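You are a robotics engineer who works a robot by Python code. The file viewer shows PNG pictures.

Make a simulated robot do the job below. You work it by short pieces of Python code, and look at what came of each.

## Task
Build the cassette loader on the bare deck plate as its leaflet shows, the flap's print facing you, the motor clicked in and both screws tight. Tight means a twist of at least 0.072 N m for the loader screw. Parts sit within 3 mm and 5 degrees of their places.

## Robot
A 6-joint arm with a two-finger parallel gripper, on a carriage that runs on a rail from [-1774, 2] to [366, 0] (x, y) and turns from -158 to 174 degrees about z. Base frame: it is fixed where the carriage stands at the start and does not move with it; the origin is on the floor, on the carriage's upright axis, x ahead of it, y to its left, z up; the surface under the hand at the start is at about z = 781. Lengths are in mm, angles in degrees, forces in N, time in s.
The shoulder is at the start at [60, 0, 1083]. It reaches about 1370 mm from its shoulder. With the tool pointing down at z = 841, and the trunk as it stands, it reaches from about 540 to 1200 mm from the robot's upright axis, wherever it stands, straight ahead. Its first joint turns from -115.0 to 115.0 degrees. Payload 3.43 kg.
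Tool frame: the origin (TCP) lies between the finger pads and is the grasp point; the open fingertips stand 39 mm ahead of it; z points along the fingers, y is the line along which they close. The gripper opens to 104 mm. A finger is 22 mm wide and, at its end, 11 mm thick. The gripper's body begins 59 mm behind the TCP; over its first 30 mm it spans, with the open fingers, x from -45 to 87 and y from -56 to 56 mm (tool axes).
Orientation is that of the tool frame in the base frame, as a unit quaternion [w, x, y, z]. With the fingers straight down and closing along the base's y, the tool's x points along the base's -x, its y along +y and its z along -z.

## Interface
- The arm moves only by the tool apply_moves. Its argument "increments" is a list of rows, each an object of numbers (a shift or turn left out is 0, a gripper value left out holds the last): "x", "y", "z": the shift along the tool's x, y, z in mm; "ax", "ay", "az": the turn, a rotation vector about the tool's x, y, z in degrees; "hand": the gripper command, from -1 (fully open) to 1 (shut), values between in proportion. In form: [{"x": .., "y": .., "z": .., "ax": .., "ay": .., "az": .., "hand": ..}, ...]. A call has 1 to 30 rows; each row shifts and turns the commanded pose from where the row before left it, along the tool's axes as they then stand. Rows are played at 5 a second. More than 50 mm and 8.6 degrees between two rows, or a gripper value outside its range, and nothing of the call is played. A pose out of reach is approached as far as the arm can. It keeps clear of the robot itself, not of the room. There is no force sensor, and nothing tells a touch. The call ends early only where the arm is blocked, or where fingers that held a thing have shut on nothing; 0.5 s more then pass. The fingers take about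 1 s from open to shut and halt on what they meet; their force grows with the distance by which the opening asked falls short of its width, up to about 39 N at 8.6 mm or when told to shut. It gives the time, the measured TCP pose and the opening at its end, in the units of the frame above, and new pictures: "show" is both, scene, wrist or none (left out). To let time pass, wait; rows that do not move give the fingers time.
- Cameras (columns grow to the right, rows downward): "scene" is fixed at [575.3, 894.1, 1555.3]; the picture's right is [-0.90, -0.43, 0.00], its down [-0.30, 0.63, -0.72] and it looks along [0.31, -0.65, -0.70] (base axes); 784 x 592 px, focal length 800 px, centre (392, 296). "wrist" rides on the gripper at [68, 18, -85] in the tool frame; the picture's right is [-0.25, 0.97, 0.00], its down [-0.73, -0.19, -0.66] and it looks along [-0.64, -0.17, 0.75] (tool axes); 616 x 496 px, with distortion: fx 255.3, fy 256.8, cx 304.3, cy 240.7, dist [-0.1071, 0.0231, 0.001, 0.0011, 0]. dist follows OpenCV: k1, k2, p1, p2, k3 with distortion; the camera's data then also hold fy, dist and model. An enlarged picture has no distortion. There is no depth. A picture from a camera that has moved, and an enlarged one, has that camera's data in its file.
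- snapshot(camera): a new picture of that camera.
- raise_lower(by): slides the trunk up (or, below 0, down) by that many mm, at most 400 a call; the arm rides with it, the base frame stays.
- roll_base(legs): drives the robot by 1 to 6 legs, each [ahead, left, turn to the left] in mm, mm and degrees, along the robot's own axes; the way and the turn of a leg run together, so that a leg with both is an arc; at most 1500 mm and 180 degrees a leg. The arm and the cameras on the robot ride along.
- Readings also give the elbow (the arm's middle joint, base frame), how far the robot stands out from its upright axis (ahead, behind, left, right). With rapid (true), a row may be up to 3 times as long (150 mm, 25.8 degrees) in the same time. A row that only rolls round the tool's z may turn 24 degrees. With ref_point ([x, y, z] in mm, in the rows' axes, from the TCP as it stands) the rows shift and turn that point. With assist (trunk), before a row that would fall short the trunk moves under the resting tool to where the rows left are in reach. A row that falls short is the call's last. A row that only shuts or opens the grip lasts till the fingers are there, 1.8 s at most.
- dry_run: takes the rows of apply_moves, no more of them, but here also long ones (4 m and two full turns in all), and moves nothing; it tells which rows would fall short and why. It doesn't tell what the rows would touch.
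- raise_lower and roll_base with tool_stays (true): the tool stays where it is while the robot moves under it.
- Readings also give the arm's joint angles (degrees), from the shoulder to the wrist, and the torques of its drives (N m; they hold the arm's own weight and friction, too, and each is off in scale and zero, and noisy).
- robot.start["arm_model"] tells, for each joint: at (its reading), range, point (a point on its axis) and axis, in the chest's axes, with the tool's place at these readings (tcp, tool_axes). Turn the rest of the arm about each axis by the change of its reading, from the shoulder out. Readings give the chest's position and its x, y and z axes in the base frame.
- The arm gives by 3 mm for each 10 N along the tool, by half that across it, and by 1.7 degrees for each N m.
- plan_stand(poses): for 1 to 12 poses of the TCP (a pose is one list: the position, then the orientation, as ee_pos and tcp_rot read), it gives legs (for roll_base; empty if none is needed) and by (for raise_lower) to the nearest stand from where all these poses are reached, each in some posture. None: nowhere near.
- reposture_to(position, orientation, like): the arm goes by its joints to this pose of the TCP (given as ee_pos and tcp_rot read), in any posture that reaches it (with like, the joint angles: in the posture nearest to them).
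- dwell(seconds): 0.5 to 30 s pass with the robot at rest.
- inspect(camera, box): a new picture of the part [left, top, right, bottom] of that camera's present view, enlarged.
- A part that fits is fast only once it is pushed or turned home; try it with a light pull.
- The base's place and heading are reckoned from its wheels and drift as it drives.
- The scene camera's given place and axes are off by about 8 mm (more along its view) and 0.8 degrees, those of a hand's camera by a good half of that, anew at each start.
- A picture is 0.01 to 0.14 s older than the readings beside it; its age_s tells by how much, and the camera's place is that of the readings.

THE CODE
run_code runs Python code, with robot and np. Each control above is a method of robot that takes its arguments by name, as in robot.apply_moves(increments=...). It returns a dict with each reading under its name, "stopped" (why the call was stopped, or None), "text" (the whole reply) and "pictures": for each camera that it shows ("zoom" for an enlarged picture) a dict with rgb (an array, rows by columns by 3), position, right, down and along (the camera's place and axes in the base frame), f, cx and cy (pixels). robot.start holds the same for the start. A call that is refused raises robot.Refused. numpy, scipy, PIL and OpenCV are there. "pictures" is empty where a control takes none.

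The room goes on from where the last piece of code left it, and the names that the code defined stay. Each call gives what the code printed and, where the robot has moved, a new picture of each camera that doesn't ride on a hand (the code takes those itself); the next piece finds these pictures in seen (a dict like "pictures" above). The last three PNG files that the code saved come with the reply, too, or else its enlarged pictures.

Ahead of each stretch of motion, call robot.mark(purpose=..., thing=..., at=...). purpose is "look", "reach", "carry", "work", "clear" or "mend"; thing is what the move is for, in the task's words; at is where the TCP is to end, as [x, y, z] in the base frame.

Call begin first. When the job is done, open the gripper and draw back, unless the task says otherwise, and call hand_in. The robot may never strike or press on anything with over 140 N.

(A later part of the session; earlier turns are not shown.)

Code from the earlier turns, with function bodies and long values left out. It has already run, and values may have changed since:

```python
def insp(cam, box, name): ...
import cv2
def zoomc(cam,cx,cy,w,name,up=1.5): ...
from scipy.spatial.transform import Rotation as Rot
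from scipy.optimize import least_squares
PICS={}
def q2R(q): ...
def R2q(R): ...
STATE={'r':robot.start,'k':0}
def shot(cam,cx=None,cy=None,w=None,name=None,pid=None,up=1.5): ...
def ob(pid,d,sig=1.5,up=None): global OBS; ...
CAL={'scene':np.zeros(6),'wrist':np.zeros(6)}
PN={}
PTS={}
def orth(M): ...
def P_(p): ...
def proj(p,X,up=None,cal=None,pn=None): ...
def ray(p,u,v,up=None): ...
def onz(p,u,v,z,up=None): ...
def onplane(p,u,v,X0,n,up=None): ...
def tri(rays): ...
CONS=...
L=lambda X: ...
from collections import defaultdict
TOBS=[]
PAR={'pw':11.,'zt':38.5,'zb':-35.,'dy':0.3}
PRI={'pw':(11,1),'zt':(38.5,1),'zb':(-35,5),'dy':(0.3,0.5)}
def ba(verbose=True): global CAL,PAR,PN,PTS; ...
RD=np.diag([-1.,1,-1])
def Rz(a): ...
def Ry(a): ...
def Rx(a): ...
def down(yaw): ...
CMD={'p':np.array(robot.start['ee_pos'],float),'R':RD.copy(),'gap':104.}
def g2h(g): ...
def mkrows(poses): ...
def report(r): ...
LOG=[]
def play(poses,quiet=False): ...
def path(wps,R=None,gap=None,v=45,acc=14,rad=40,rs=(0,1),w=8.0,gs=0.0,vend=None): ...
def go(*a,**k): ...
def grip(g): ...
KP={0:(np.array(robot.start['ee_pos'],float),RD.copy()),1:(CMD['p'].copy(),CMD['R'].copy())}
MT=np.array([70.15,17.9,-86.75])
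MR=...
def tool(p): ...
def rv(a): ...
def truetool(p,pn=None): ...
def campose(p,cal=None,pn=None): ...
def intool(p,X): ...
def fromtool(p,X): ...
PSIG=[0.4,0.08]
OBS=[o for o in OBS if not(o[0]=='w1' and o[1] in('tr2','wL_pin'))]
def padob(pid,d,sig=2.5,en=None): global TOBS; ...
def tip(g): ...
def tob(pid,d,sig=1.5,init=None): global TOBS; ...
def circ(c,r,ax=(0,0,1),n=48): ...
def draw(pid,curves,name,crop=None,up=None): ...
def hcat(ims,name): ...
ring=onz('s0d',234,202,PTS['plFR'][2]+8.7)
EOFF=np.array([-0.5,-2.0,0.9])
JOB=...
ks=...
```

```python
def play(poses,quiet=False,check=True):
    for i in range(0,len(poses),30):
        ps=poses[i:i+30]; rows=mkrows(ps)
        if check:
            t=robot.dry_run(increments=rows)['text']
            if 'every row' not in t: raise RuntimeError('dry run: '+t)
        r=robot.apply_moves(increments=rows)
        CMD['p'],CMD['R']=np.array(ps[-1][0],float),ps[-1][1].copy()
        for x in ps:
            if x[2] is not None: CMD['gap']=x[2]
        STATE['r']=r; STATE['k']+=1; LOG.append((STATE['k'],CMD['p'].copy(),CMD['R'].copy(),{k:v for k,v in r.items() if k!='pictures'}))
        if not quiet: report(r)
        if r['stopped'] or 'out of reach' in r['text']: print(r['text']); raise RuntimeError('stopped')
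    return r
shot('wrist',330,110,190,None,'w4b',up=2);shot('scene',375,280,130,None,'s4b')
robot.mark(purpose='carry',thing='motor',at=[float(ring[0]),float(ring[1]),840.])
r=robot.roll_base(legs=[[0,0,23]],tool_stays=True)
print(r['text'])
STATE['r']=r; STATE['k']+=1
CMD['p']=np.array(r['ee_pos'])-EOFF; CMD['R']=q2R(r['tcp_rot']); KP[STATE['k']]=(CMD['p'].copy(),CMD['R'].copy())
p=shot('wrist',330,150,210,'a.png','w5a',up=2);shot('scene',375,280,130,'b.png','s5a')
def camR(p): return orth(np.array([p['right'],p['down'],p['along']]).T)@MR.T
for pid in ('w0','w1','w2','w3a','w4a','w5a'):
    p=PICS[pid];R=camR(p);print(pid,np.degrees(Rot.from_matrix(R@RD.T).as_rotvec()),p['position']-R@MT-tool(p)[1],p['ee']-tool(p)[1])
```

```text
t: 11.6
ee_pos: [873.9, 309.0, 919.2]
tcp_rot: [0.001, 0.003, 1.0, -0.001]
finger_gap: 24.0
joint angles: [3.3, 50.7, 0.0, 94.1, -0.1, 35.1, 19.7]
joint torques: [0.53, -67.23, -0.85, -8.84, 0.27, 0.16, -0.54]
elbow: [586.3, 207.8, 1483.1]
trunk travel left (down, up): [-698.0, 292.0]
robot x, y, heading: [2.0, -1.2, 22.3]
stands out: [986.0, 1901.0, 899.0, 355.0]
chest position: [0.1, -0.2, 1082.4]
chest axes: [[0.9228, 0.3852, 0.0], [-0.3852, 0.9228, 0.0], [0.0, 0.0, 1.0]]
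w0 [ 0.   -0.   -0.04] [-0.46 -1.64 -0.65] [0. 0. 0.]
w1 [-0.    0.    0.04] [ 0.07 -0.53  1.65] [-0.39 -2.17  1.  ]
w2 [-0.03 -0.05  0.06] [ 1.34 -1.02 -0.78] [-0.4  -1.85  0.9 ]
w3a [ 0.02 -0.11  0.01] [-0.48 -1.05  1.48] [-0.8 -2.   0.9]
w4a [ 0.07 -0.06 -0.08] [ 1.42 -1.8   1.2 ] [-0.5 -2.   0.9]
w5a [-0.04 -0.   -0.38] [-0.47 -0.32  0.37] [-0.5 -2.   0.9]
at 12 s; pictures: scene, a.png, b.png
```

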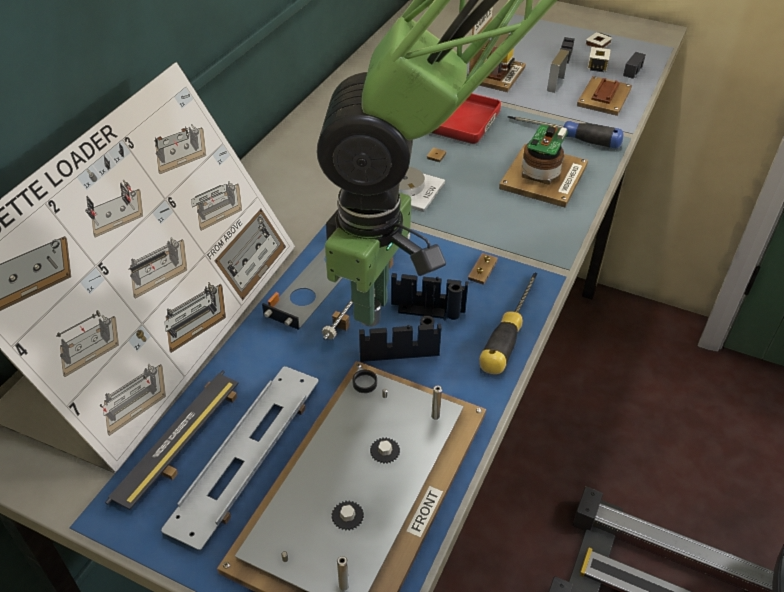

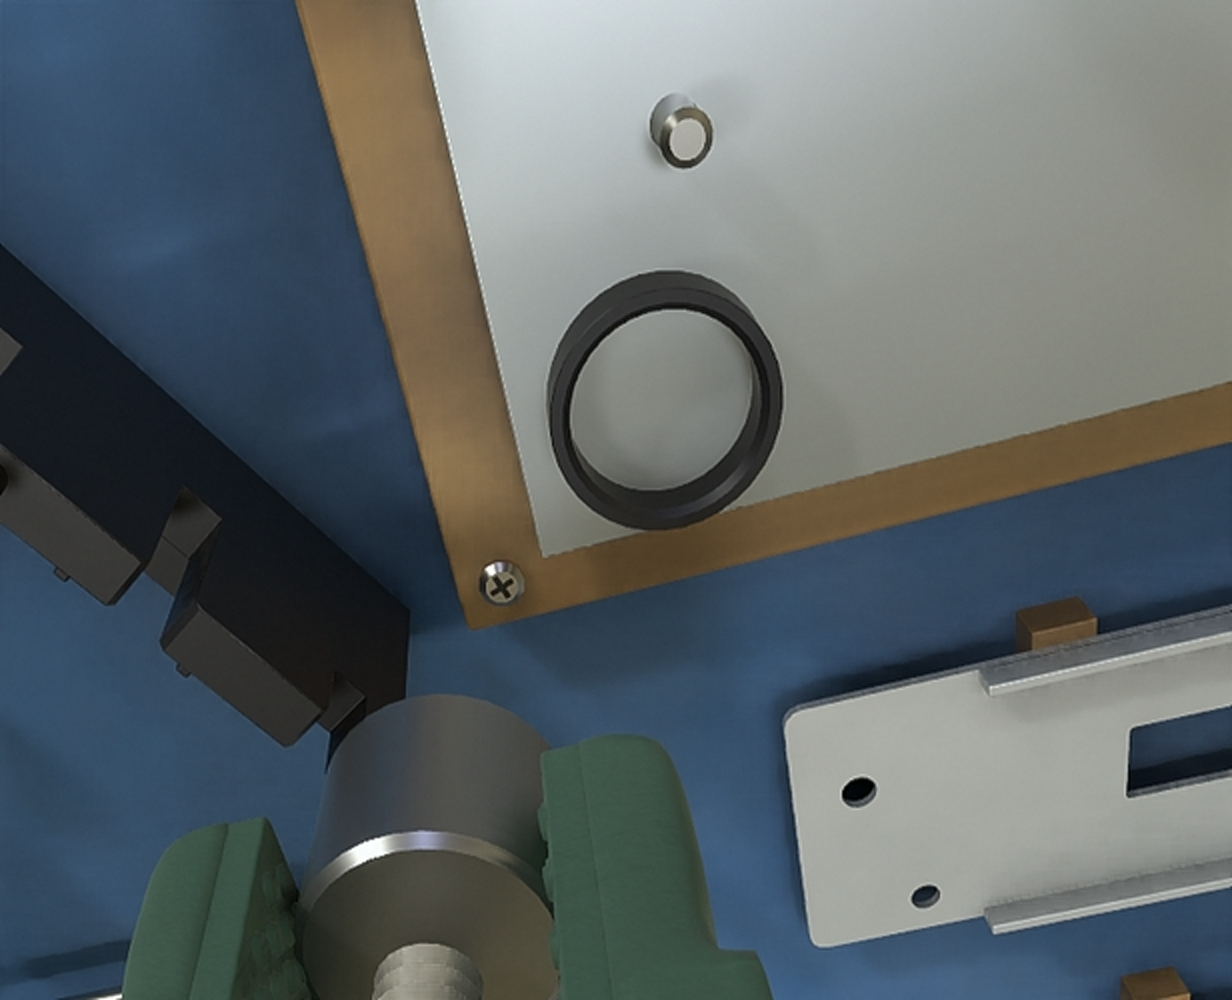

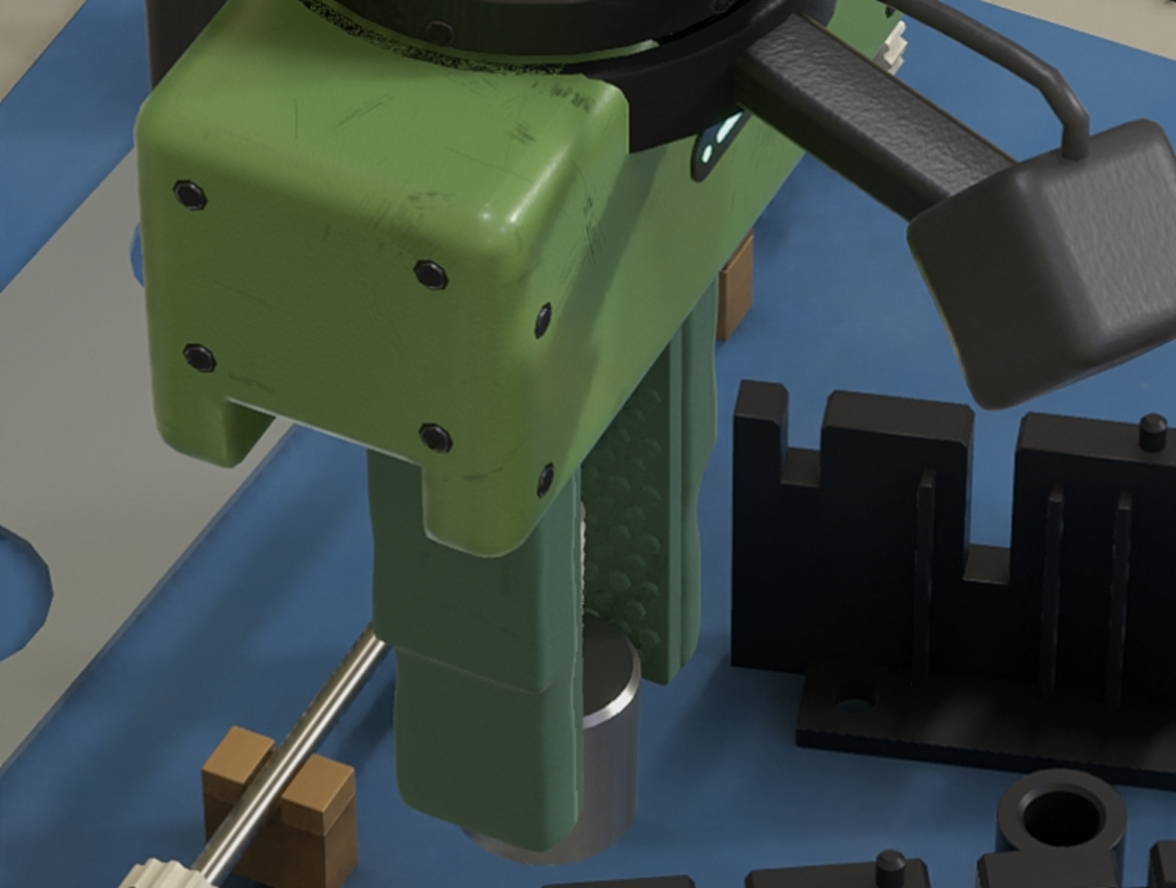

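```python
import inspect as _i, scipy.ndimage as ndi
SEG0=5; LOOSE={4:[2,.1]}
for a,s in zip('xyzabc',(5,5,2,.15,.15,1)): PAR['S'+a]=0.;PRI['S'+a]=(0,s)
def segpn(k,par):
    if k<SEG0: return np.zeros(6)
    r=np.array([par['Sa'],par['Sb'],par['Sc']]);d=KP[k][0]-KP[SEG0][0]
    return np.r_[np.array([par['Sx'],par['Sy'],par['Sz']])+np.cross(np.radians(r),d),r]
def ba(verbose=False,showk=4):
    global CAL,PN,PTS,PAR
    by=defaultdict(list)
    for o in OBS: by[o[1]].append(o)
    names=[n for n,l in by.items() if len({(PICS[o[0]]['cam'],PICS[o[0]]['k'] if PICS[o[0]]['cam']=='wrist' else 0) for o in l})>1]
    X0=np.array([tri([ray(o[0],o[2]-.5,o[3]-.5,1) for o in by[n]])[0] for n in names])
    ks=sorted({PICS[o[0]]['k'] for n in names for o in by[n] if PICS[o[0]]['cam']=='wrist'}|{PICS[o[0]]['k'] for o in TOBS if PICS[o[0]]['cam']=='scene'})
    for o in TOBS: tool(o[0])
    idx={n:i for i,n in enumerate(names)}; pk=list(PAR)
    bp=defaultdict(list)
    for n in names:
        for o in by[n]: bp[o[0]].append(o)
    G={pid:(np.array([idx[o[1]] for o in l]),np.array([[o[2],o[3]] for o in l]),np.array([o[4] for o in l])) for pid,l in bp.items()}
    tp=defaultdict(list)
    for o in TOBS: tp[o[0]].append(o)
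    n1=12+6*len(ks); n2=n1+len(pk)
    def un(x):
        return {'scene':x[:6],'wrist':x[6:12]},{k:x[12+6*i:18+6*i] for i,k in enumerate(ks)},dict(zip(pk,x[n1:n2])),x[n2:].reshape(-1,3)
    def tres(l,cal,pn,par):
        p=PICS[l[0][0]]; R,t=truetool(p,pn); A=np.array([o[3:6] for o in l])
        return (proj(p,np.array([o[2](par,p) for o in l])@R.T+t,None,cal,pn)-A[:,:2])/A[:,2:]
    def f(x):
        cal,pn,par,X=un(x); r=[]
        for pid,(ii,uv,s) in G.items(): r.append(((proj(pid,X[ii],None,cal,pn)-uv)/s[:,None]).ravel())
        for l in tp.values(): r.append(tres(l,cal,pn,par).ravel())
        r.append(cal['scene']/np.array([6,6,12,.6,.6,.6])); r.append(cal['wrist']/np.array([3,3,5,.4,.4,.4]))
        for k in ks: r.append((pn[k]-segpn(k,par))/np.repeat(LOOSE.get(k,PSIG),3))
        r.append([(par[k]-PRI[k][0])/PRI[k][1] for k in pk])
        D={n:X[i] for n,i in idx.items()}
        for c in CONS: r.append(np.ravel(c(D,par)))
        return np.concatenate(r)
    x0=np.r_[CAL['scene'],CAL['wrist'],np.ravel([PN.get(k,np.zeros(6)) for k in ks]),[PAR[k] for k in pk],X0.ravel()]
    s=least_squares(f,x0,loss='soft_l1',f_scale=2.5,x_scale='jac',max_nfev=15)
    CAL,PN,PAR,X=un(s.x); PTS={n:X[i] for n,i in idx.items()}
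    sd=np.sqrt(np.diag(np.linalg.pinv(s.jac.T@s.jac))); sc,sp,spar,sX=un(sd)
    print('cost',round(s.cost,1),'dof',len(s.fun)-len(x0)); print('scene',CAL['scene'],sc['scene']); print('wrist',CAL['wrist'],sc['wrist'])
    print({k:round(float(v),2) for k,v in PAR.items() if k[0]!='g'})
    for k in ks[-showk:]: print(' pn',k,PN[k]-segpn(k,PAR))
    for pid,l in bp.items():
        for o in l:
            e=(proj(pid,PTS[o[1]])-o[2:4])/o[4]
            if np.linalg.norm(e)>3.3: print('  outlier',pid,o[1],e)
    for o in TOBS:
        e=tres([o],CAL,PN,PAR)
        if np.linalg.norm(e)>3: print('  outlier',o[0],o[1],e)
    if verbose:
        for n in names:
            if verbose is True or any(n.startswith(v) for v in verbose): print(n,PTS[n],sX[idx[n]])
def anchor():
    # fold the fitted offset of this stand into the commanded poses
    for l in LOG:
        if l[0] not in KP: KP[l[0]]=(l[1],l[2])
    D=rv([PAR['Sa'],PAR['Sb'],PAR['Sc']]); t=np.array([PAR['Sx'],PAR['Sy'],PAR['Sz']]); a=KP[SEG0][0].copy()
    for k in list(PN): PN[k]=PN[k]-segpn(k,PAR)
    for k in list(KP):
        if k>=SEG0: KP[k]=(a+t+D@(KP[k][0]-a),D@KP[k][1])
    CMD['p']=a+t+D@(CMD['p']-a);CMD['R']=D@CMD['R']
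    for c in 'xyzabc': PRI['S'+c]=(PRI['S'+c][0]-PAR['S'+c],PRI['S'+c][1]);PAR['S'+c]=0.
def edgefit(model,x0,sig,ranges=(10,6,3,2),thr=2.0,verbose=True):
    """model(x)-> list of (pid, Nx3 polyline); fits to picture edges"""
    x0=np.array(x0,float);x=x0.copy();sig=np.array(sig,float);ims={}
    for rg in ranges:
        T=[]
        for pid,C in model(x):
            if pid not in ims: ims[pid]=cv2.GaussianBlur(np.sqrt(PICS[pid]['rgb'].astype(np.float32)+4)*16,(0,0),.8)
            im=ims[pid];uv=proj(pid,C);tg=np.gradient(uv,axis=0);tg/=np.linalg.norm(tg,axis=1)[:,None]+1e-9;n=np.c_[-tg[:,1],tg[:,0]]
            s=np.arange(-rg-1,rg+1.01,.25);Q=uv[:,None]+s[None,:,None]*n[:,None]-.5
            V=np.mean([np.stack([ndi.map_coordinates(im[...,c],[Q[...,1]+o*tg[:,1:2],Q[...,0]+o*tg[:,0:1]],order=1,mode='nearest') for c in range(3)],-1) for o in(-1.5,0,1.5)],0)
            g=np.linalg.norm(V[:,4:]-V[:,:-4],axis=-1);ss=s[2:-2];j=np.argmax(g*np.exp(-.5*(ss/(rg*1.0))**2),1);j=np.clip(j,3,len(ss)-4)
            w=np.array([g[i,j[i]-3:j[i]+4] for i in range(len(j))])**2;off=np.array([(ss[j[i]-3:j[i]+4]*w[i]).sum()/(w[i].sum()+1e-9) for i in range(len(j))])
            ok=(g[np.arange(len(j)),j]>thr)&(uv[:,0]>2)&(uv[:,1]>2)&(uv[:,0]<im.shape[1]-2)&(uv[:,1]<im.shape[0]-2)
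            T.append((uv+off[:,None]*n,n,ok))
        def f(x): return np.concatenate([(((proj(pid,C)-t)*n).sum(1))[ok]/.7 for (pid,C),(t,n,ok) in zip(model(x),T)]+[(x-x0)/sig])
        s=least_squares(f,x,loss='cauchy',f_scale=max(1,rg/2.5));x=s.x
    if verbose: print('edgefit',x,'sd',np.sqrt(np.diag(np.linalg.pinv(s.jac.T@s.jac))),'med px',round(float(np.median(np.abs(s.fun))*.7),2),'n',len(s.fun))
    return x
def arc(c,r,a0=0,a1=360,n=30,R=np.eye(3)):
    t=np.radians(np.linspace(a0,a1,n));return np.array(c)+(r*np.c_[np.cos(t),np.sin(t),0*t])@R.T
def seg(a,b,n=10): return np.linspace(np.array(a,float),np.array(b,float),n)
def show(model,x,pid,crop=None,name=None,up=None): return draw(pid,[C for q,C in model(x) if q==pid],name,crop,up)
ob('w5a',dict(pinR=(686,138),bsRR=(501,587),wR_br=(411,613),tpRF=(859,791),tpRR=(926,896),plRR=(542,558)),1.5)
ob('w4a',dict(bsRR=(661,281),wR_br=(560,307),tpRF=(1067,511),tpRR=(1143,629),plRR=(706,248),wR_pin=(64,177)),1.5)
ob('s4a',dict(pinR=(587,761),plRR=(356,559),bsRR=(346,535),wR_br=(363,505),postR=(1063,747),wR_pin=(801,180)),1.2)
ob('s0f',dict(tpRF=(981,108),tpRR=(882,103)),1)
tob('s5a',dict(g1=(190,195),g2=(430,274),g3=(199,357),g4=(435,438)),1)
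padob('w4a',{(1,-1,'zt'):(422,521),(1,1,'zt'):(736,450)},2.5,'e24');padob('s5a',{(1,-1,'zt'):(667,687)},2,'e24')
ba(['post','pin','pl','wR','tp']);anchor();print(CMD)
def mring(x):
    c=x[:3];return [('w5a',arc(c,x[3],-80,100)),('s4a',arc(c,x[3],-150,20)),('s4a',arc([c[0],c[1],x[4]],x[3],40,200)),('w5a',arc([c[0],c[1],x[4]],x[3],110,250)),('w5a',arc([c[0],c[1],x[4]],x[5],-50,80)),('s4a',arc([c[0],c[1],x[4]],x[5],-110,-15))]
xr=edgefit(mring,[*ring,15,801.8,12.3],[3,3,3,1,1,1])
hcat([show(mring,xr,'w5a',(500,230,830,560)),show(mring,xr,'s4a',(250,530,580,860))],'a.png')
shot('wrist',300,232,125,'b.png','w5b',up=1.5);
```

```text
cost 66.5 dof 191
scene [-1.52 -6.66  4.69 -0.4   0.48 -0.2 ] [1.34 1.45 1.98 0.07 0.07 0.08]
wrist [ 2.19 -3.36  5.73  0.59  0.29  0.11] [0.17 0.67 0.81 0.08 0.08 0.06]
{'pw': 10.69, 'zt': 38.13, 'zb': -30.88, 'dy': 0.59, 'e50': -9.72, 'e38': -11.99, 'Sx': -0.7, 'Sy': 0.43, 'Sz': 0.62, 'Sa': 0.19, 'Sb': 0.06, 'Sc': 0.02, 'e24': -14.67}
 pn 1 [-0.16 -0.38  0.1  -0.05  0.03  0.03]
 pn 2 [ 0.01  0.33 -0.1  -0.02 -0.06 -0.03]
 pn 4 [ 1.04 -0.33  0.79  0.01 -0.03 -0.01]
 pn 5 [-0.    0.    0.02  0.05  0.02  0.  ]
  outlier w1 (1, 1, 'zb') [[-0.93  3.01]]
wR_tube [829.7  243.4  833.76] [0.47 0.45 1.13]
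wR_bf [808.66 247.44 782.91] [0.48 0.47 1.17]
wR_br [895.62 300.54 782.92] [0.57 0.49 1.17]
postR [770.84 351.49 853.5 ] [0.5  0.56 1.2 ]
plFR [746.66 324.03 801.92] [0.53 0.64 1.33]
postL [770.95 579.69 853.51] [0.75 0.91 1.2 ]
pinL [837.13 580.61 814.12] [0.82 0.91 1.3 ]
tpLF [942.19 594.89 793.34] [0.99 0.97 1.4 ]
tpLR [967.13 584.83 793.71] [1.02 0.97 1.41]
wR_pin [845.77 264.8  838.35] [0.49 0.55 1.22]
pinR [836.74 350.66 814.02] [0.57 0.57 1.26]
tpRF [941.6  366.68 793.18] [0.72 0.6  1.28]
tpRR [966.81 376.66 793.03] [0.77 0.63 1.28]
plRR [884.57 323.86 801.73] [0.58 0.52 1.23]
{'p': array([873.7 , 311.43, 918.92]), 'R': array([[-1.  ,  0.01,  0.  ],
       [ 0.01,  1.  ,  0.  ],
       [-0.  ,  0.  , -1.  ]]), 'gap': 0}
edgefit [866.74 343.68 811.    14.99 802.49  12.75] sd [0.03 0.03 0.1  0.03 0.1  0.07] med px 0.25 n 186
at 12 s; pictures: a.png, b.png
```

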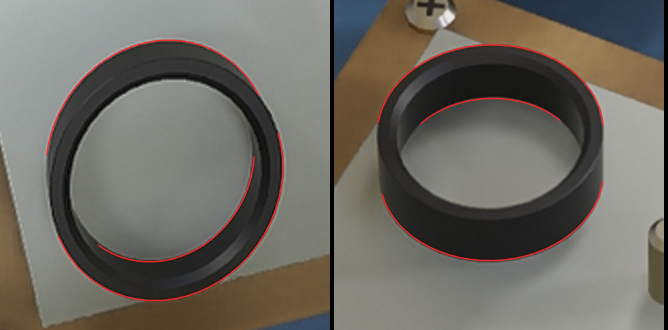

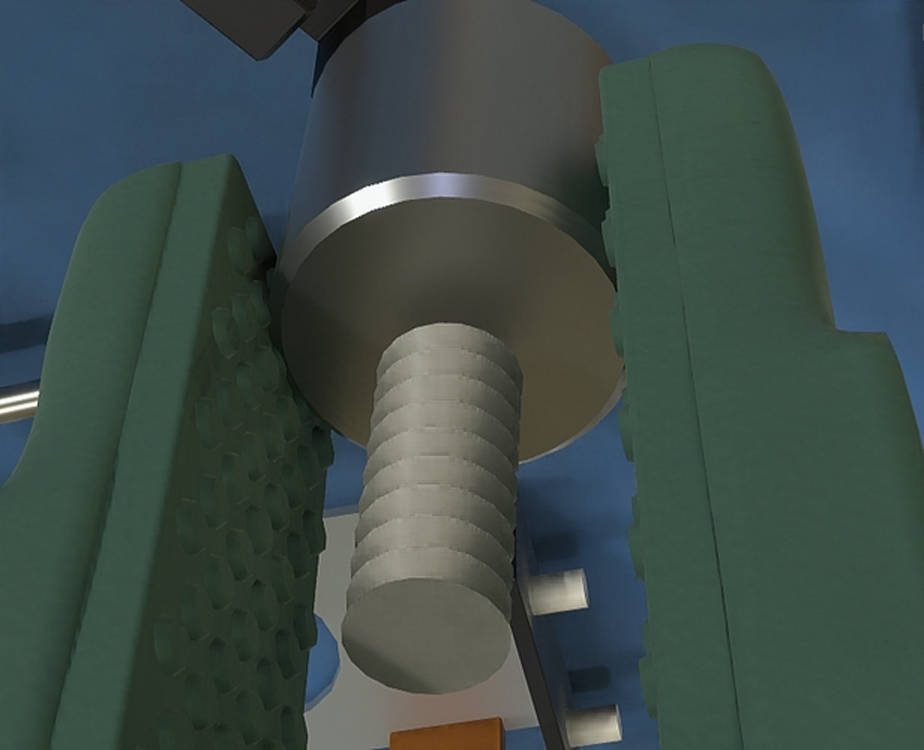

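```python
def motc(c,R,d):
    r,h,hw,rw,rt=d
    return dict(bot=lambda a,b:arc(c-R[:,2]*h,r,a,b,R=R),top=lambda a,b:arc(c,rt,a,b,R=R),worm=lambda a,b:arc(c+R[:,2]*hw,rw,a,b,R=R))
def mm0(x):
    m=motc(x[:3],rv([x[3],x[4],0]),x[5:])
    return [(q,c) for q in('w1a','w2a') for c in(m['bot'](100,250),m['top'](70,280),m['worm'](-90,90))]+[('s1a',m['bot'](40,190)),('s1a',m['top'](60,200)),('s1a',m['worm'](-160,20))]
xm=edgefit(mm0,[910.2,24.8,806.2,9,0,12.2,24,25.7,4.5,11.2],[2,2,2,3,3,.5,2,1,.5,.5])
MD=xm[5:]
def mm1(x):
    out=[]
    for q in('w4a','w5b','s5a'):
        Rt,t=truetool(q); m=motc(t+Rt@x[:3],Rt@RD@rv([x[3],x[4],0]),MD)
        out+=[(q,m['bot'](130,250)),(q,m['top'](100,280)),(q,m['worm'](-90,60))] if q[0]=='w' else [(q,m['bot'](130,190)),(q,m['top'](150,220))]
    return out
xh=edgefit(mm1,[0,0,13,0,0],[2,1,2,4,4])
hcat([show(mm0,xm,'w2a',(400,50,950,850)),show(mm1,xh,'w4a',(420,350,800,1000)),show(mm1,xh,'s5a',(420,580,720,888))],'a.png')
```

```text
edgefit [910.59  24.72 805.33   8.5   -0.3   12.06  23.08  26.59   4.52  11.98] sd [0.04 0.02 0.06 0.08 0.13 0.06 0.09 0.07 0.04 0.03] med px 0.27 n 280
edgefit [-0.72 -0.32 14.71  2.6  -0.45] sd [0.04 0.02 0.06 0.05 0.07] med px 0.24 n 230
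at 12 s; pictures: a.png
```

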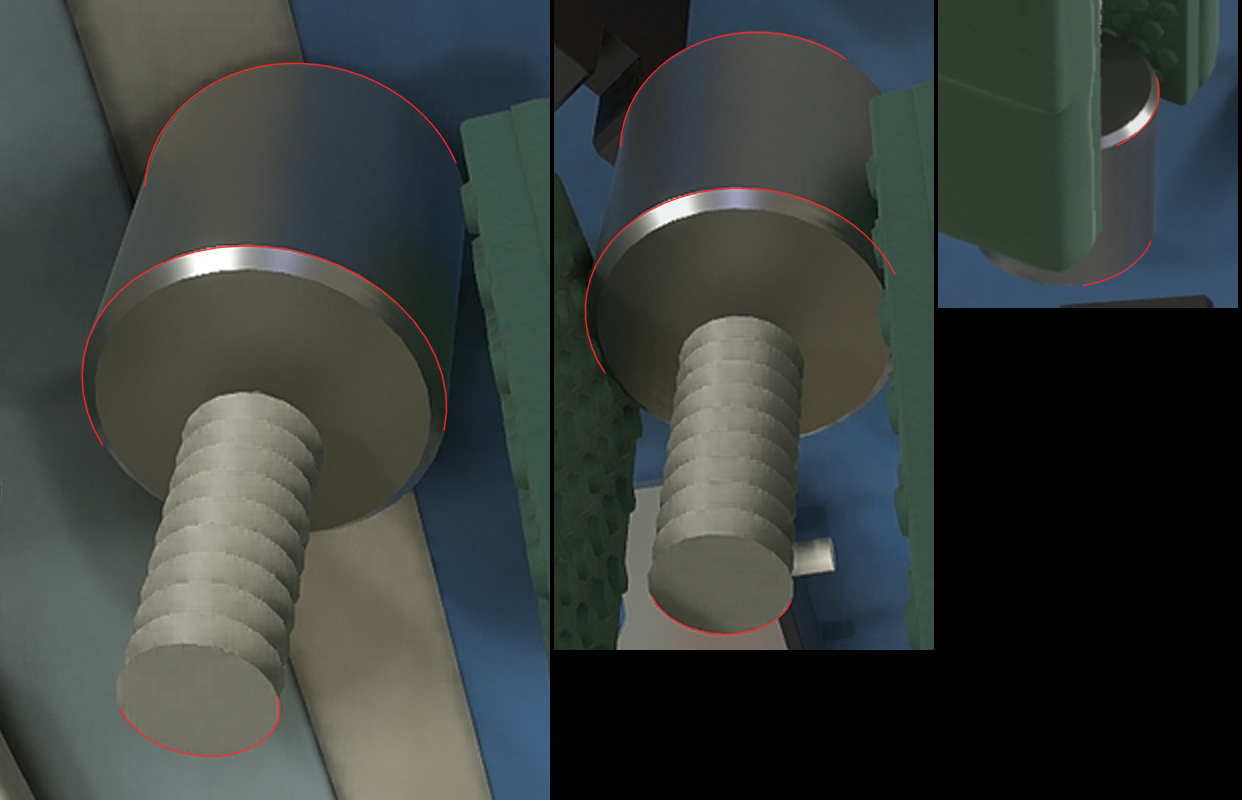

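```python
Rm=RD@rv([xh[3],xh[4],0])      # motor axes in the tool
bot_t=xh[:3]-Rm[:,2]*(MD[1]+1)
Rt=Rm.T
def tcp_for(world,local,R): return np.array(world,float)-R@local
P1=tcp_for([xr[0],xr[1],814.5],bot_t,Rt);print(P1)
go([P1+[0,0,35],P1],R=Rt,v=25,acc=8,rad=25,rs=(0,.7))
shot('wrist',300,205,170,None,'w6a',up=2);shot('scene',375,345,130,None,'s6a')
def mm1(x,qs=('w6a','s6a')):
    out=[]
    for q in qs:
        Rt,t=truetool(q); m=motc(t+Rt@x[:3],Rt@RD@rv([x[3],x[4],0]),MD)
        out+=[(q,m['bot'](130,250)),(q,m['top'](100,280)),(q,m['worm'](-90,60))] if q[0]=='w' else [(q,m['top'](150,220))]
    return out
xh2=edgefit(mm1,xh,[2,1,2,4,4])
rc=[(circ(xr[:3],15),(0,255,0))]
draw('w6a',[c for q,c in mm1(xh2) if q=='w6a']+rc,'a.png');draw('s6a',[c for q,c in mm1(xh2) if q=='s6a']+rc,'b.png');
```

```text
[866.13 344.66 853.27]
t 13.1 stopped None ee [865.1, 342.4, 855.1] err [-1.03 -2.26  1.83] rot err [-0.26 -0.1   0.12] gap 24.0
  q [0.5, 55.5, 0.0, 92.9, -4.6, 33.1, 25.9] tau [0.55, -68.08, 0.06, -8.01, -0.03, 0.29, -0.2] chest [-0.0, -0.1, 1082.5]
edgefit [-1.61 -0.59 15.97  2.92  0.73] sd [0.09 0.04 0.12 0.07 0.13] med px 0.41 n 112
at 13 s; pictures: scene, a.png, b.png
```

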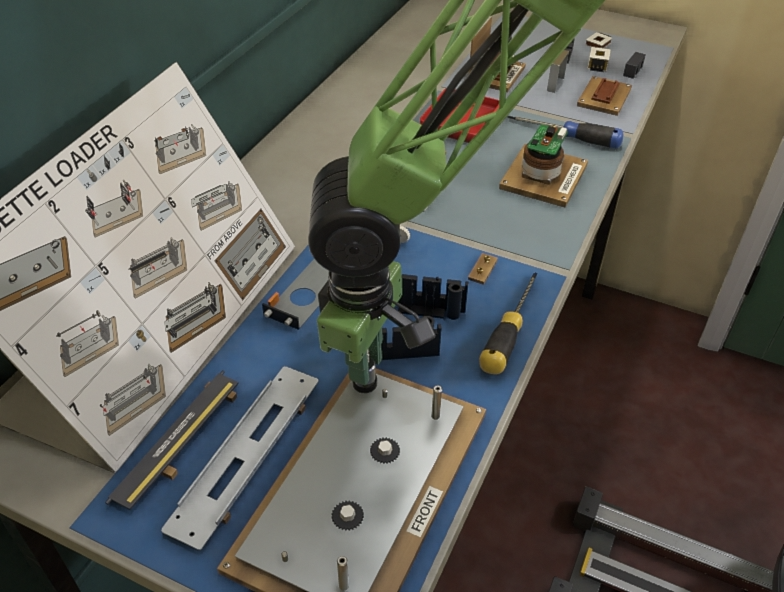

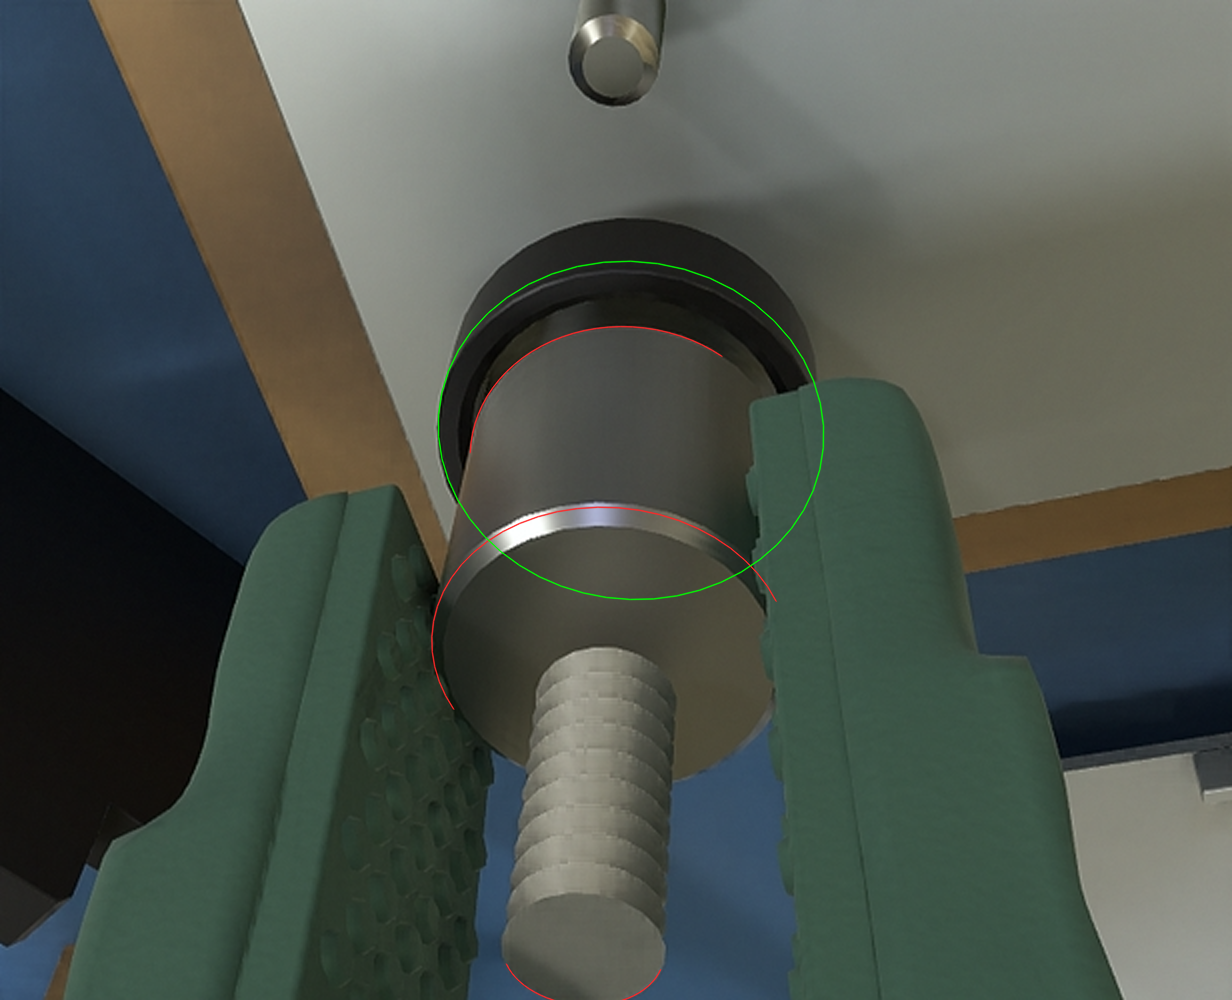

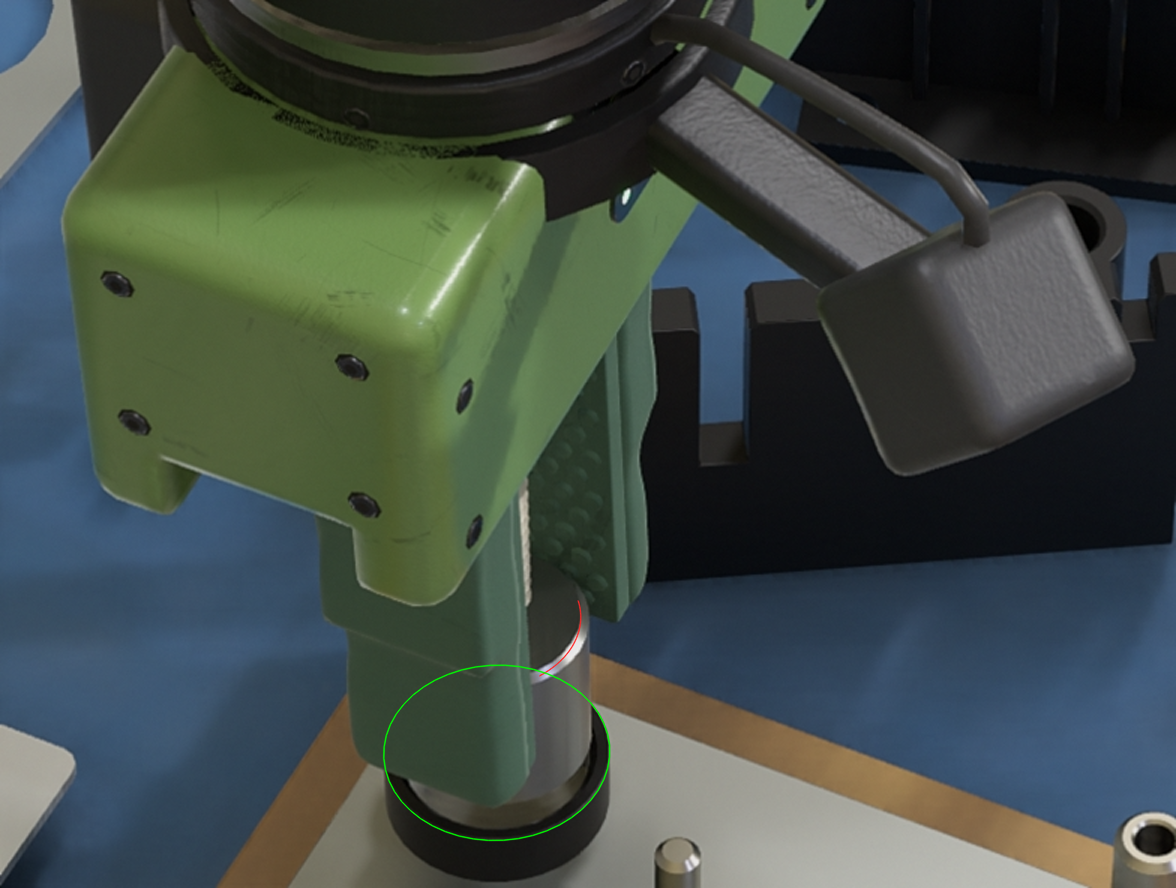

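```python
ob('w6a',dict(pinR=(613,66)),2);tob('s6a',dict(g1=(117,284),g2=(352,367),g3=(134,422),g4=(364,504)),1)
padob('s6a',{(1,-1,'zt'):(618,624)},2,'e24')
ba(['post','pin']);anchor()
xr=edgefit(mring,xr,[3,3,3,1,1,1]);xh=edgefit(lambda x:mm1(x,('w4a','w5b','s5a','w6a','s6a')),xh,[1,1,1,2,2],ranges=(3,2))
Rm=RD@rv([xh[3],xh[4],0]);bot_t=xh[:3]-Rm[:,2]*(MD[1]+1)
b=fromtool('w6a',bot_t);d=np.r_[xr[:2]-b[:2],0];print('bottom',b,'corr',d)
assert np.linalg.norm(d)<2
P=CMD['p']+d; zs=P[2]-(b[2]-802.0)
robot.mark(purpose='work',thing='motor',at=[float(P[0]),float(P[1]),float(zs)])
play([(np.array([P[0],P[1],z]),CMD['R'],None) for z in (P[2]-1,P[2]-3,P[2]-6,P[2]-9,zs+1,zs-1.5,zs-4,zs-6,zs-7.5)])
shot('wrist',300,190,190,'a.png','w7a',up=2);shot('scene',375,345,130,'b.png','s7a');
```

```text
cost 68.8 dof 203
scene [-1.41 -6.76  5.16 -0.4   0.48 -0.18] [1.31 1.45 1.93 0.07 0.07 0.08]
wrist [ 2.21 -3.37  5.74  0.58  0.28  0.11] [0.17 0.66 0.81 0.08 0.07 0.06]
{'pw': 10.68, 'zt': 38.11, 'zb': -30.88, 'dy': 0.58, 'e50': -9.72, 'e38': -11.99, 'Sx': -0.24, 'Sy': -0.03, 'Sz': -0.19, 'Sa': -0.01, 'Sb': -0.01, 'Sc': 0.11, 'e24': -14.63}
 pn 2 [ 0.    0.33 -0.07 -0.02 -0.05 -0.03]
 pn 4 [ 1.02 -0.41  0.87  0.01 -0.03 -0.01]
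 pn 5 [ 0.31 -0.08  0.24  0.05  0.04 -0.04]
 pn 6 [-0.31  0.08 -0.22 -0.   -0.04  0.03]
  outlier w1 (1, 1, 'zb') [[-0.97  3.03]]
postR [770.87 351.4  853.62] [0.49 0.55 1.19]
postL [771.01 579.47 853.63] [0.74 0.88 1.19]
pinL [837.17 580.38 814.26] [0.8  0.89 1.29]
pinR [836.77 350.49 814.06] [0.55 0.55 1.24]
edgefit [866.74 343.54 811.1   14.98 802.59  12.74] sd [0.03 0.03 0.1  0.03 0.1  0.07] med px 0.25 n 186
edgefit [-0.75 -0.31 14.78  2.66 -0.34] sd [0.03 0.02 0.05 0.04 0.05] med px 0.2 n 306
bottom [866.15 343.73 814.01] corr [ 0.59 -0.18  0.  ]
t 15.1 stopped None ee [864.5, 342.9, 842.2] err [-1.93 -1.53  8.65] rot err [-0.03 -0.21 -0.1 ] gap 24.0
  q [0.5, 56.4, 0.0, 92.8, -4.4, 32.2, 25.7] tau [-1.22, -57.74, -1.28, -5.6, 0.5, -0.52, -0.27] chest [0.3, -0.6, 1082.3]
at 15 s; pictures: scene, a.png, b.png
```

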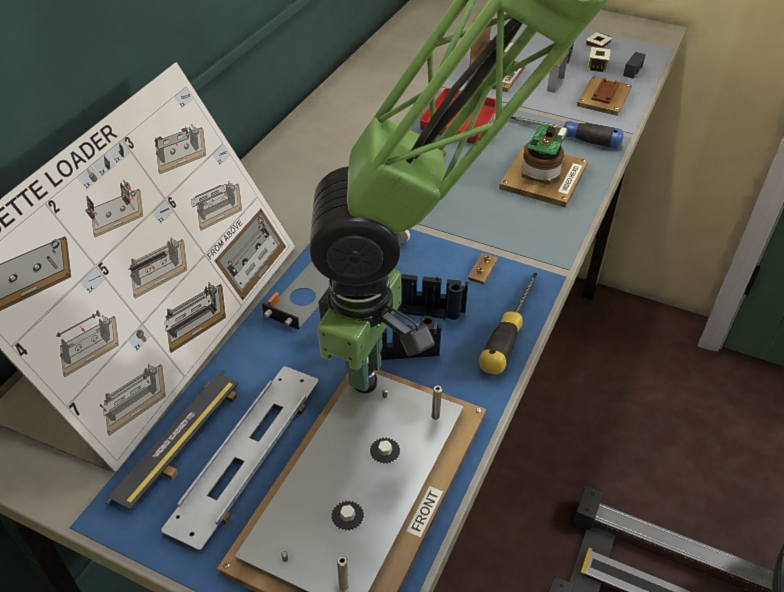

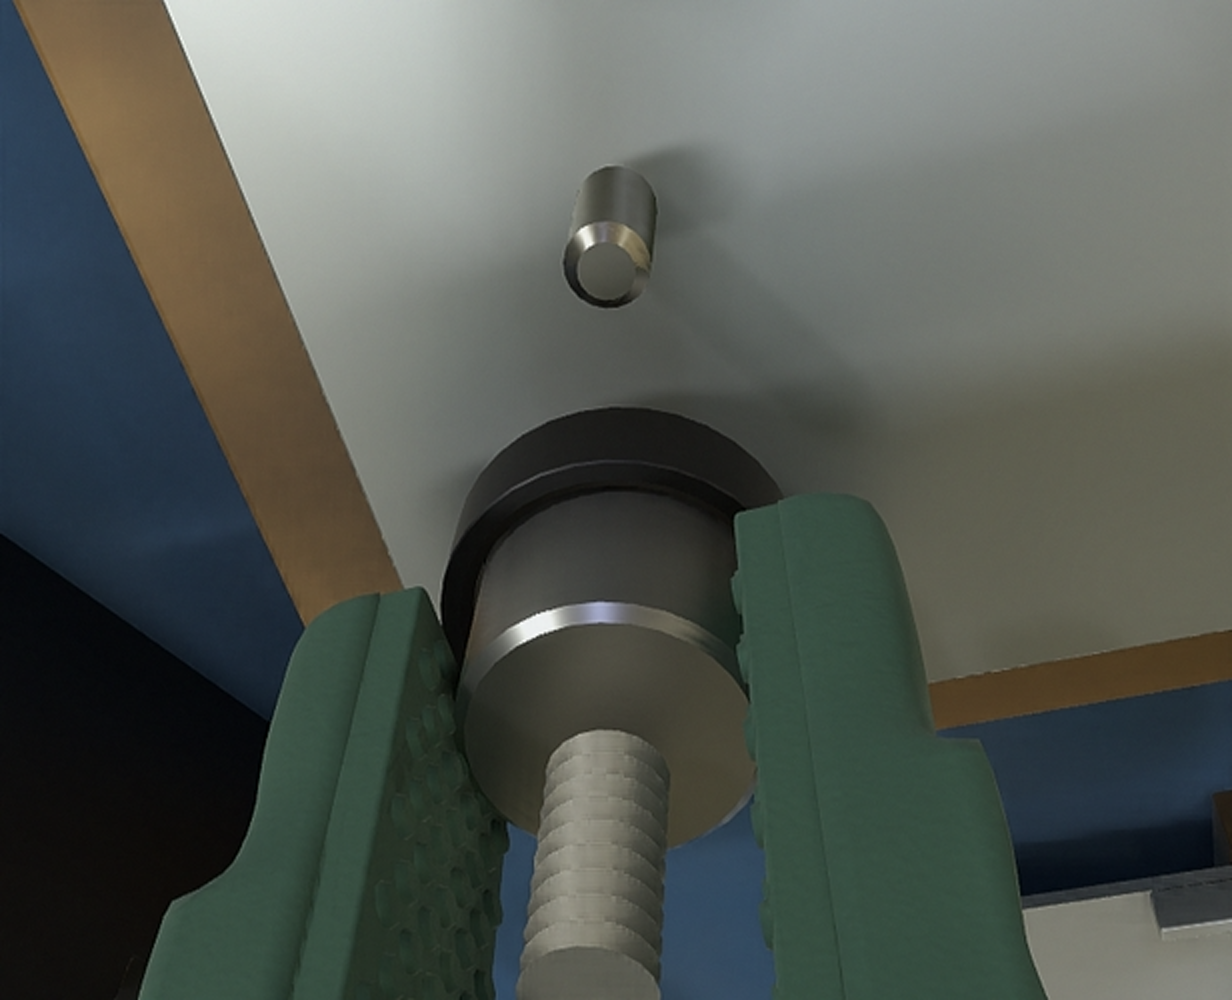

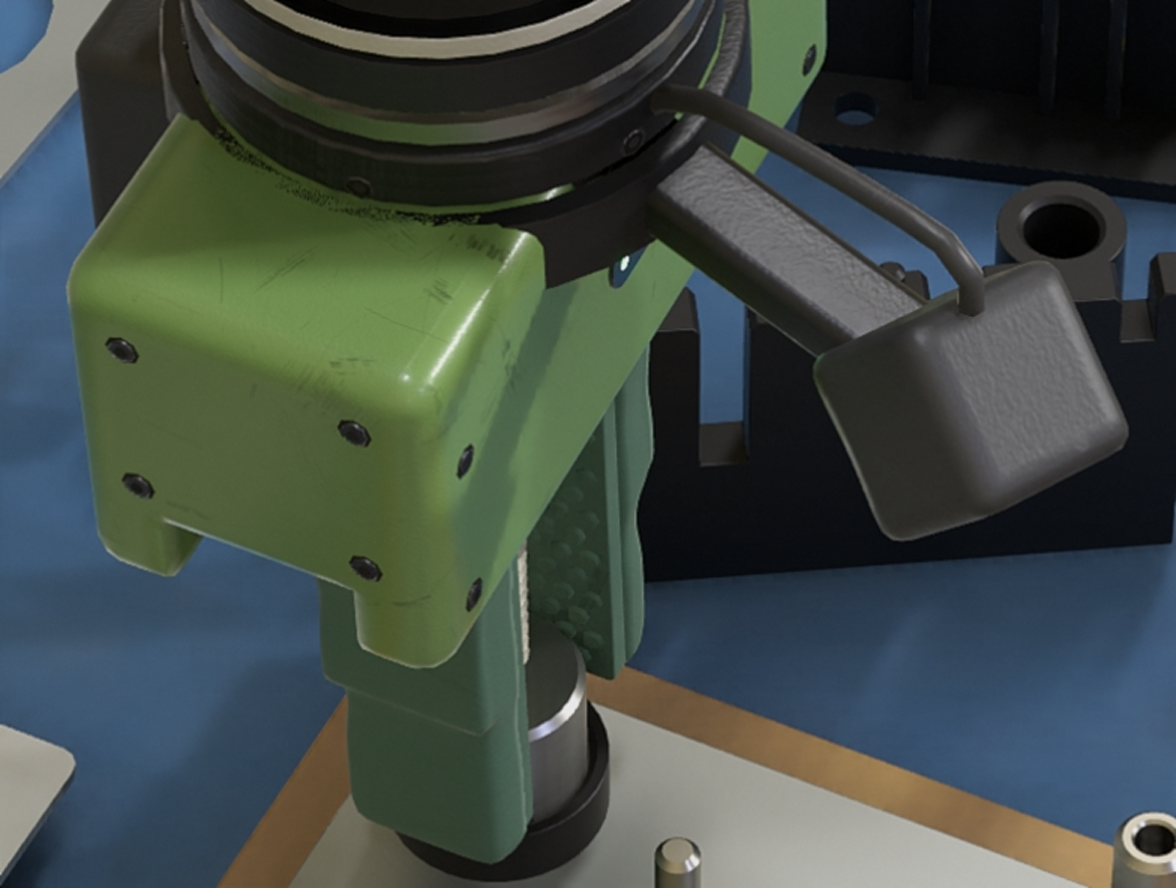

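```python
play([(np.array([P[0],P[1],z]),CMD['R'],None) for z in (837,840,841.5,842.4,842.4)])
shot('wrist',300,190,190,None,'w8a',up=2);shot('scene',375,345,130,None,'s8a');
def shift(pa,pb,box,up=None,m=25):
    up=up or PICS[pa]['up'];x0,y0,x1,y1=[int(v/up) for v in box]
    A=PICS[pa]['rgb'][y0:y1,x0:x1];ya,xa=max(0,y0-m),max(0,x0-m);B=PICS[pb]['rgb'][ya:y1+m,xa:x1+m]
    r=cv2.matchTemplate(B,A,cv2.TM_CCOEFF_NORMED);j,i=np.unravel_index(r.argmax(),r.shape)
    sub=lambda a,b,c:.5*(a-c)/(a-2*b+c)
    dx=sub(*r[j,i-1:i+2]) if 0<i<r.shape[1]-1 else 0;dy=sub(*r[j-1:j+2,i]) if 0<j<r.shape[0]-1 else 0
    return np.array([xa+i+dx-x0,ya+j+dy-y0])*up,round(float(r.max()),2)
print('motor in scene',shift('s7a','s8a',(535,680,590,745)),'finger',shift('s7a','s8a',(340,660,500,750)),'(12.9 mm was',shift('s6a','s7a',(535,625,590,690),m=50),')')
print('pin in wrist',shift('w7a','w8a',(560,215,660,310)),'motor in wrist',shift('w7a','w8a',(500,590,700,780)))
hcat([draw('s7a',[],None,(300,580,700,888)),draw('s8a',[],None,(300,580,700,888))],'a.png')
```

```text
t 16.2 stopped None ee [864.5, 342.9, 842.2] err [-1.93 -1.53 -0.2 ] rot err [-0.03 -0.09 -0.1 ] gap 24.0
  q [0.6, 56.3, 0.0, 92.9, -4.4, 32.1, 25.7] tau [-0.29, -75.02, -1.53, -9.85, 0.13, 0.25, -0.25] chest [1.0, 0.2, 1082.4]
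motor in scene (array([-0.06, -0.06]), 1.0) finger (array([-0.32, -0.47]), 0.98) (12.9 mm was (array([-3.26, 58.09]), 0.98) )
pin in wrist (array([-0.1 , -0.06]), 1.0) motor in wrist (array([-0.07, -0.06]), 1.0)
at 16 s; pictures: scene, a.png
```

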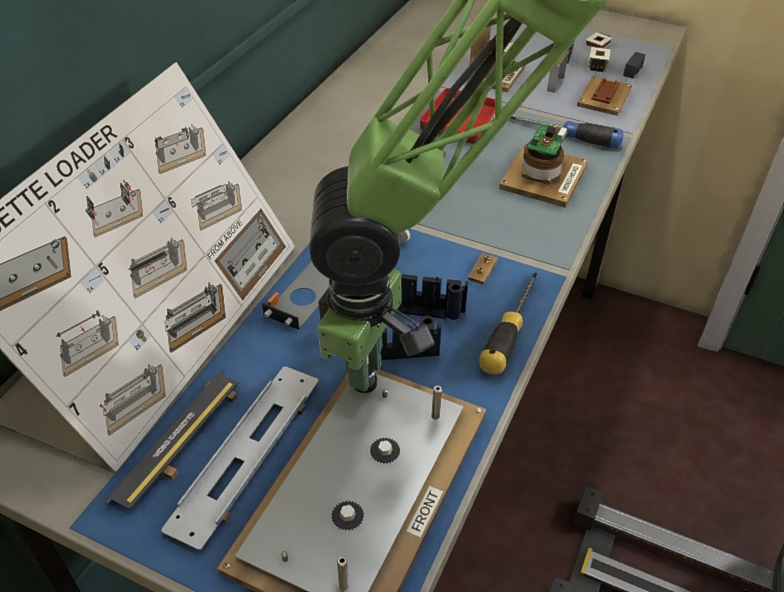

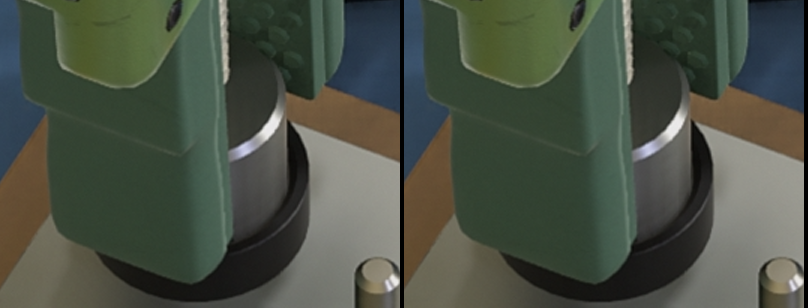

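```python
Z0=PTS['wR_bf'][2]
a=PTS['wR_bf'];b=PTS['wR_br'];ux=(b-a)/np.linalg.norm(b-a);uy=np.cross([0,0,1],ux);o=PTS['wR_tube'];yR=np.degrees(np.arctan2(ux[1],ux[0]))
L=lambda X:np.array([(X-o)@ux,(X-o)@uy,X[2]-Z0])
print(yR,L(a),L(b),L(PTS['wR_pin']),L(o))
print([tuple(np.round(L(onplane('s0a',*uv,a,uy))[[0,2]],1)) for uv in [(810,556),(778,599),(746,601),(613,696),(568,699),(401,712),(356,715),(208,655),(170,658),(118,604)]])
print('thick',L(onz('s0a',118,566,Z0+51.3)),L(onz('s0a',804,518,Z0+51.3)))
o=PTS['wL_tube'];d=PTS['wL_hole']-o;yL=np.degrees(np.arctan2(d[1],d[0])-np.arctan2(1,66));ux=Rz(yL)[:,0];uy=-Rz(yL)[:,1]
print(yL,L(PTS['wL_hole']),L(PTS['wL_pin']),L(PTS['wL_trin']),L(PTS['wL_foot']))
print('rib feet',[L(onz('s0a',*uv,Z0+3.2)) for uv in[(559,374),(677,388),(739,396),(829,456),(837,394),(456,351)]])
print('outer face',[L(onz('s0a',*uv,Z0)) for uv in[(385,356),(1011,428)]])
print('rib tops',[L(onplane('s0a',*uv,o+uy*3,uy)) for uv in[(566,190),(686,204),(750,212)]])
shot('scene',430,297,90,'a.png','s8b');
```

```text
31.3956179579629 [-15.84  14.41   0.  ] [86.01 14.41  0.01] [24.86  9.89 55.39] [ 0.   0.  50.8]
[(np.float64(-15.7), np.float64(51.3)), (np.float64(-11.4), np.float64(42.5)), (np.float64(-6.6), np.float64(42.6)), (np.float64(12.7), np.float64(23.7)), (np.float64(19.5), np.float64(23.7)), (np.float64(44.6), np.float64(23.6)), (np.float64(51.4), np.float64(23.7)), (np.float64(73.3), np.float64(39.4)), (np.float64(79.0), np.float64(39.3)), (np.float64(86.4), np.float64(51.8))]
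thick [85.77  6.38 51.3 ] [-15.97   6.66  51.3 ]
16.50757404253667 [65.94 -1.    3.42] [24.95 10.12 55.38] [85.99 14.22 50.7 ] [73.86 -8.53  3.03]
rib feet [array([56.9,  2.8,  3.2]), array([37.72,  2.72,  3.2 ]), array([27.66,  2.54,  3.2 ]), array([11.93, -8.46,  3.2 ]), array([12.15,  5.53,  3.2 ]), array([74.05,  5.29,  3.2 ])]
outer face [array([85.68,  5.46,  0.  ]), array([-16.12,   5.57,   0.  ])]
rib tops [array([56.86,  3.  , 44.1 ]), array([37.88,  3.  , 44.  ]), array([27.79,  3.  , 43.83])]
at 16 s; pictures: a.png
```

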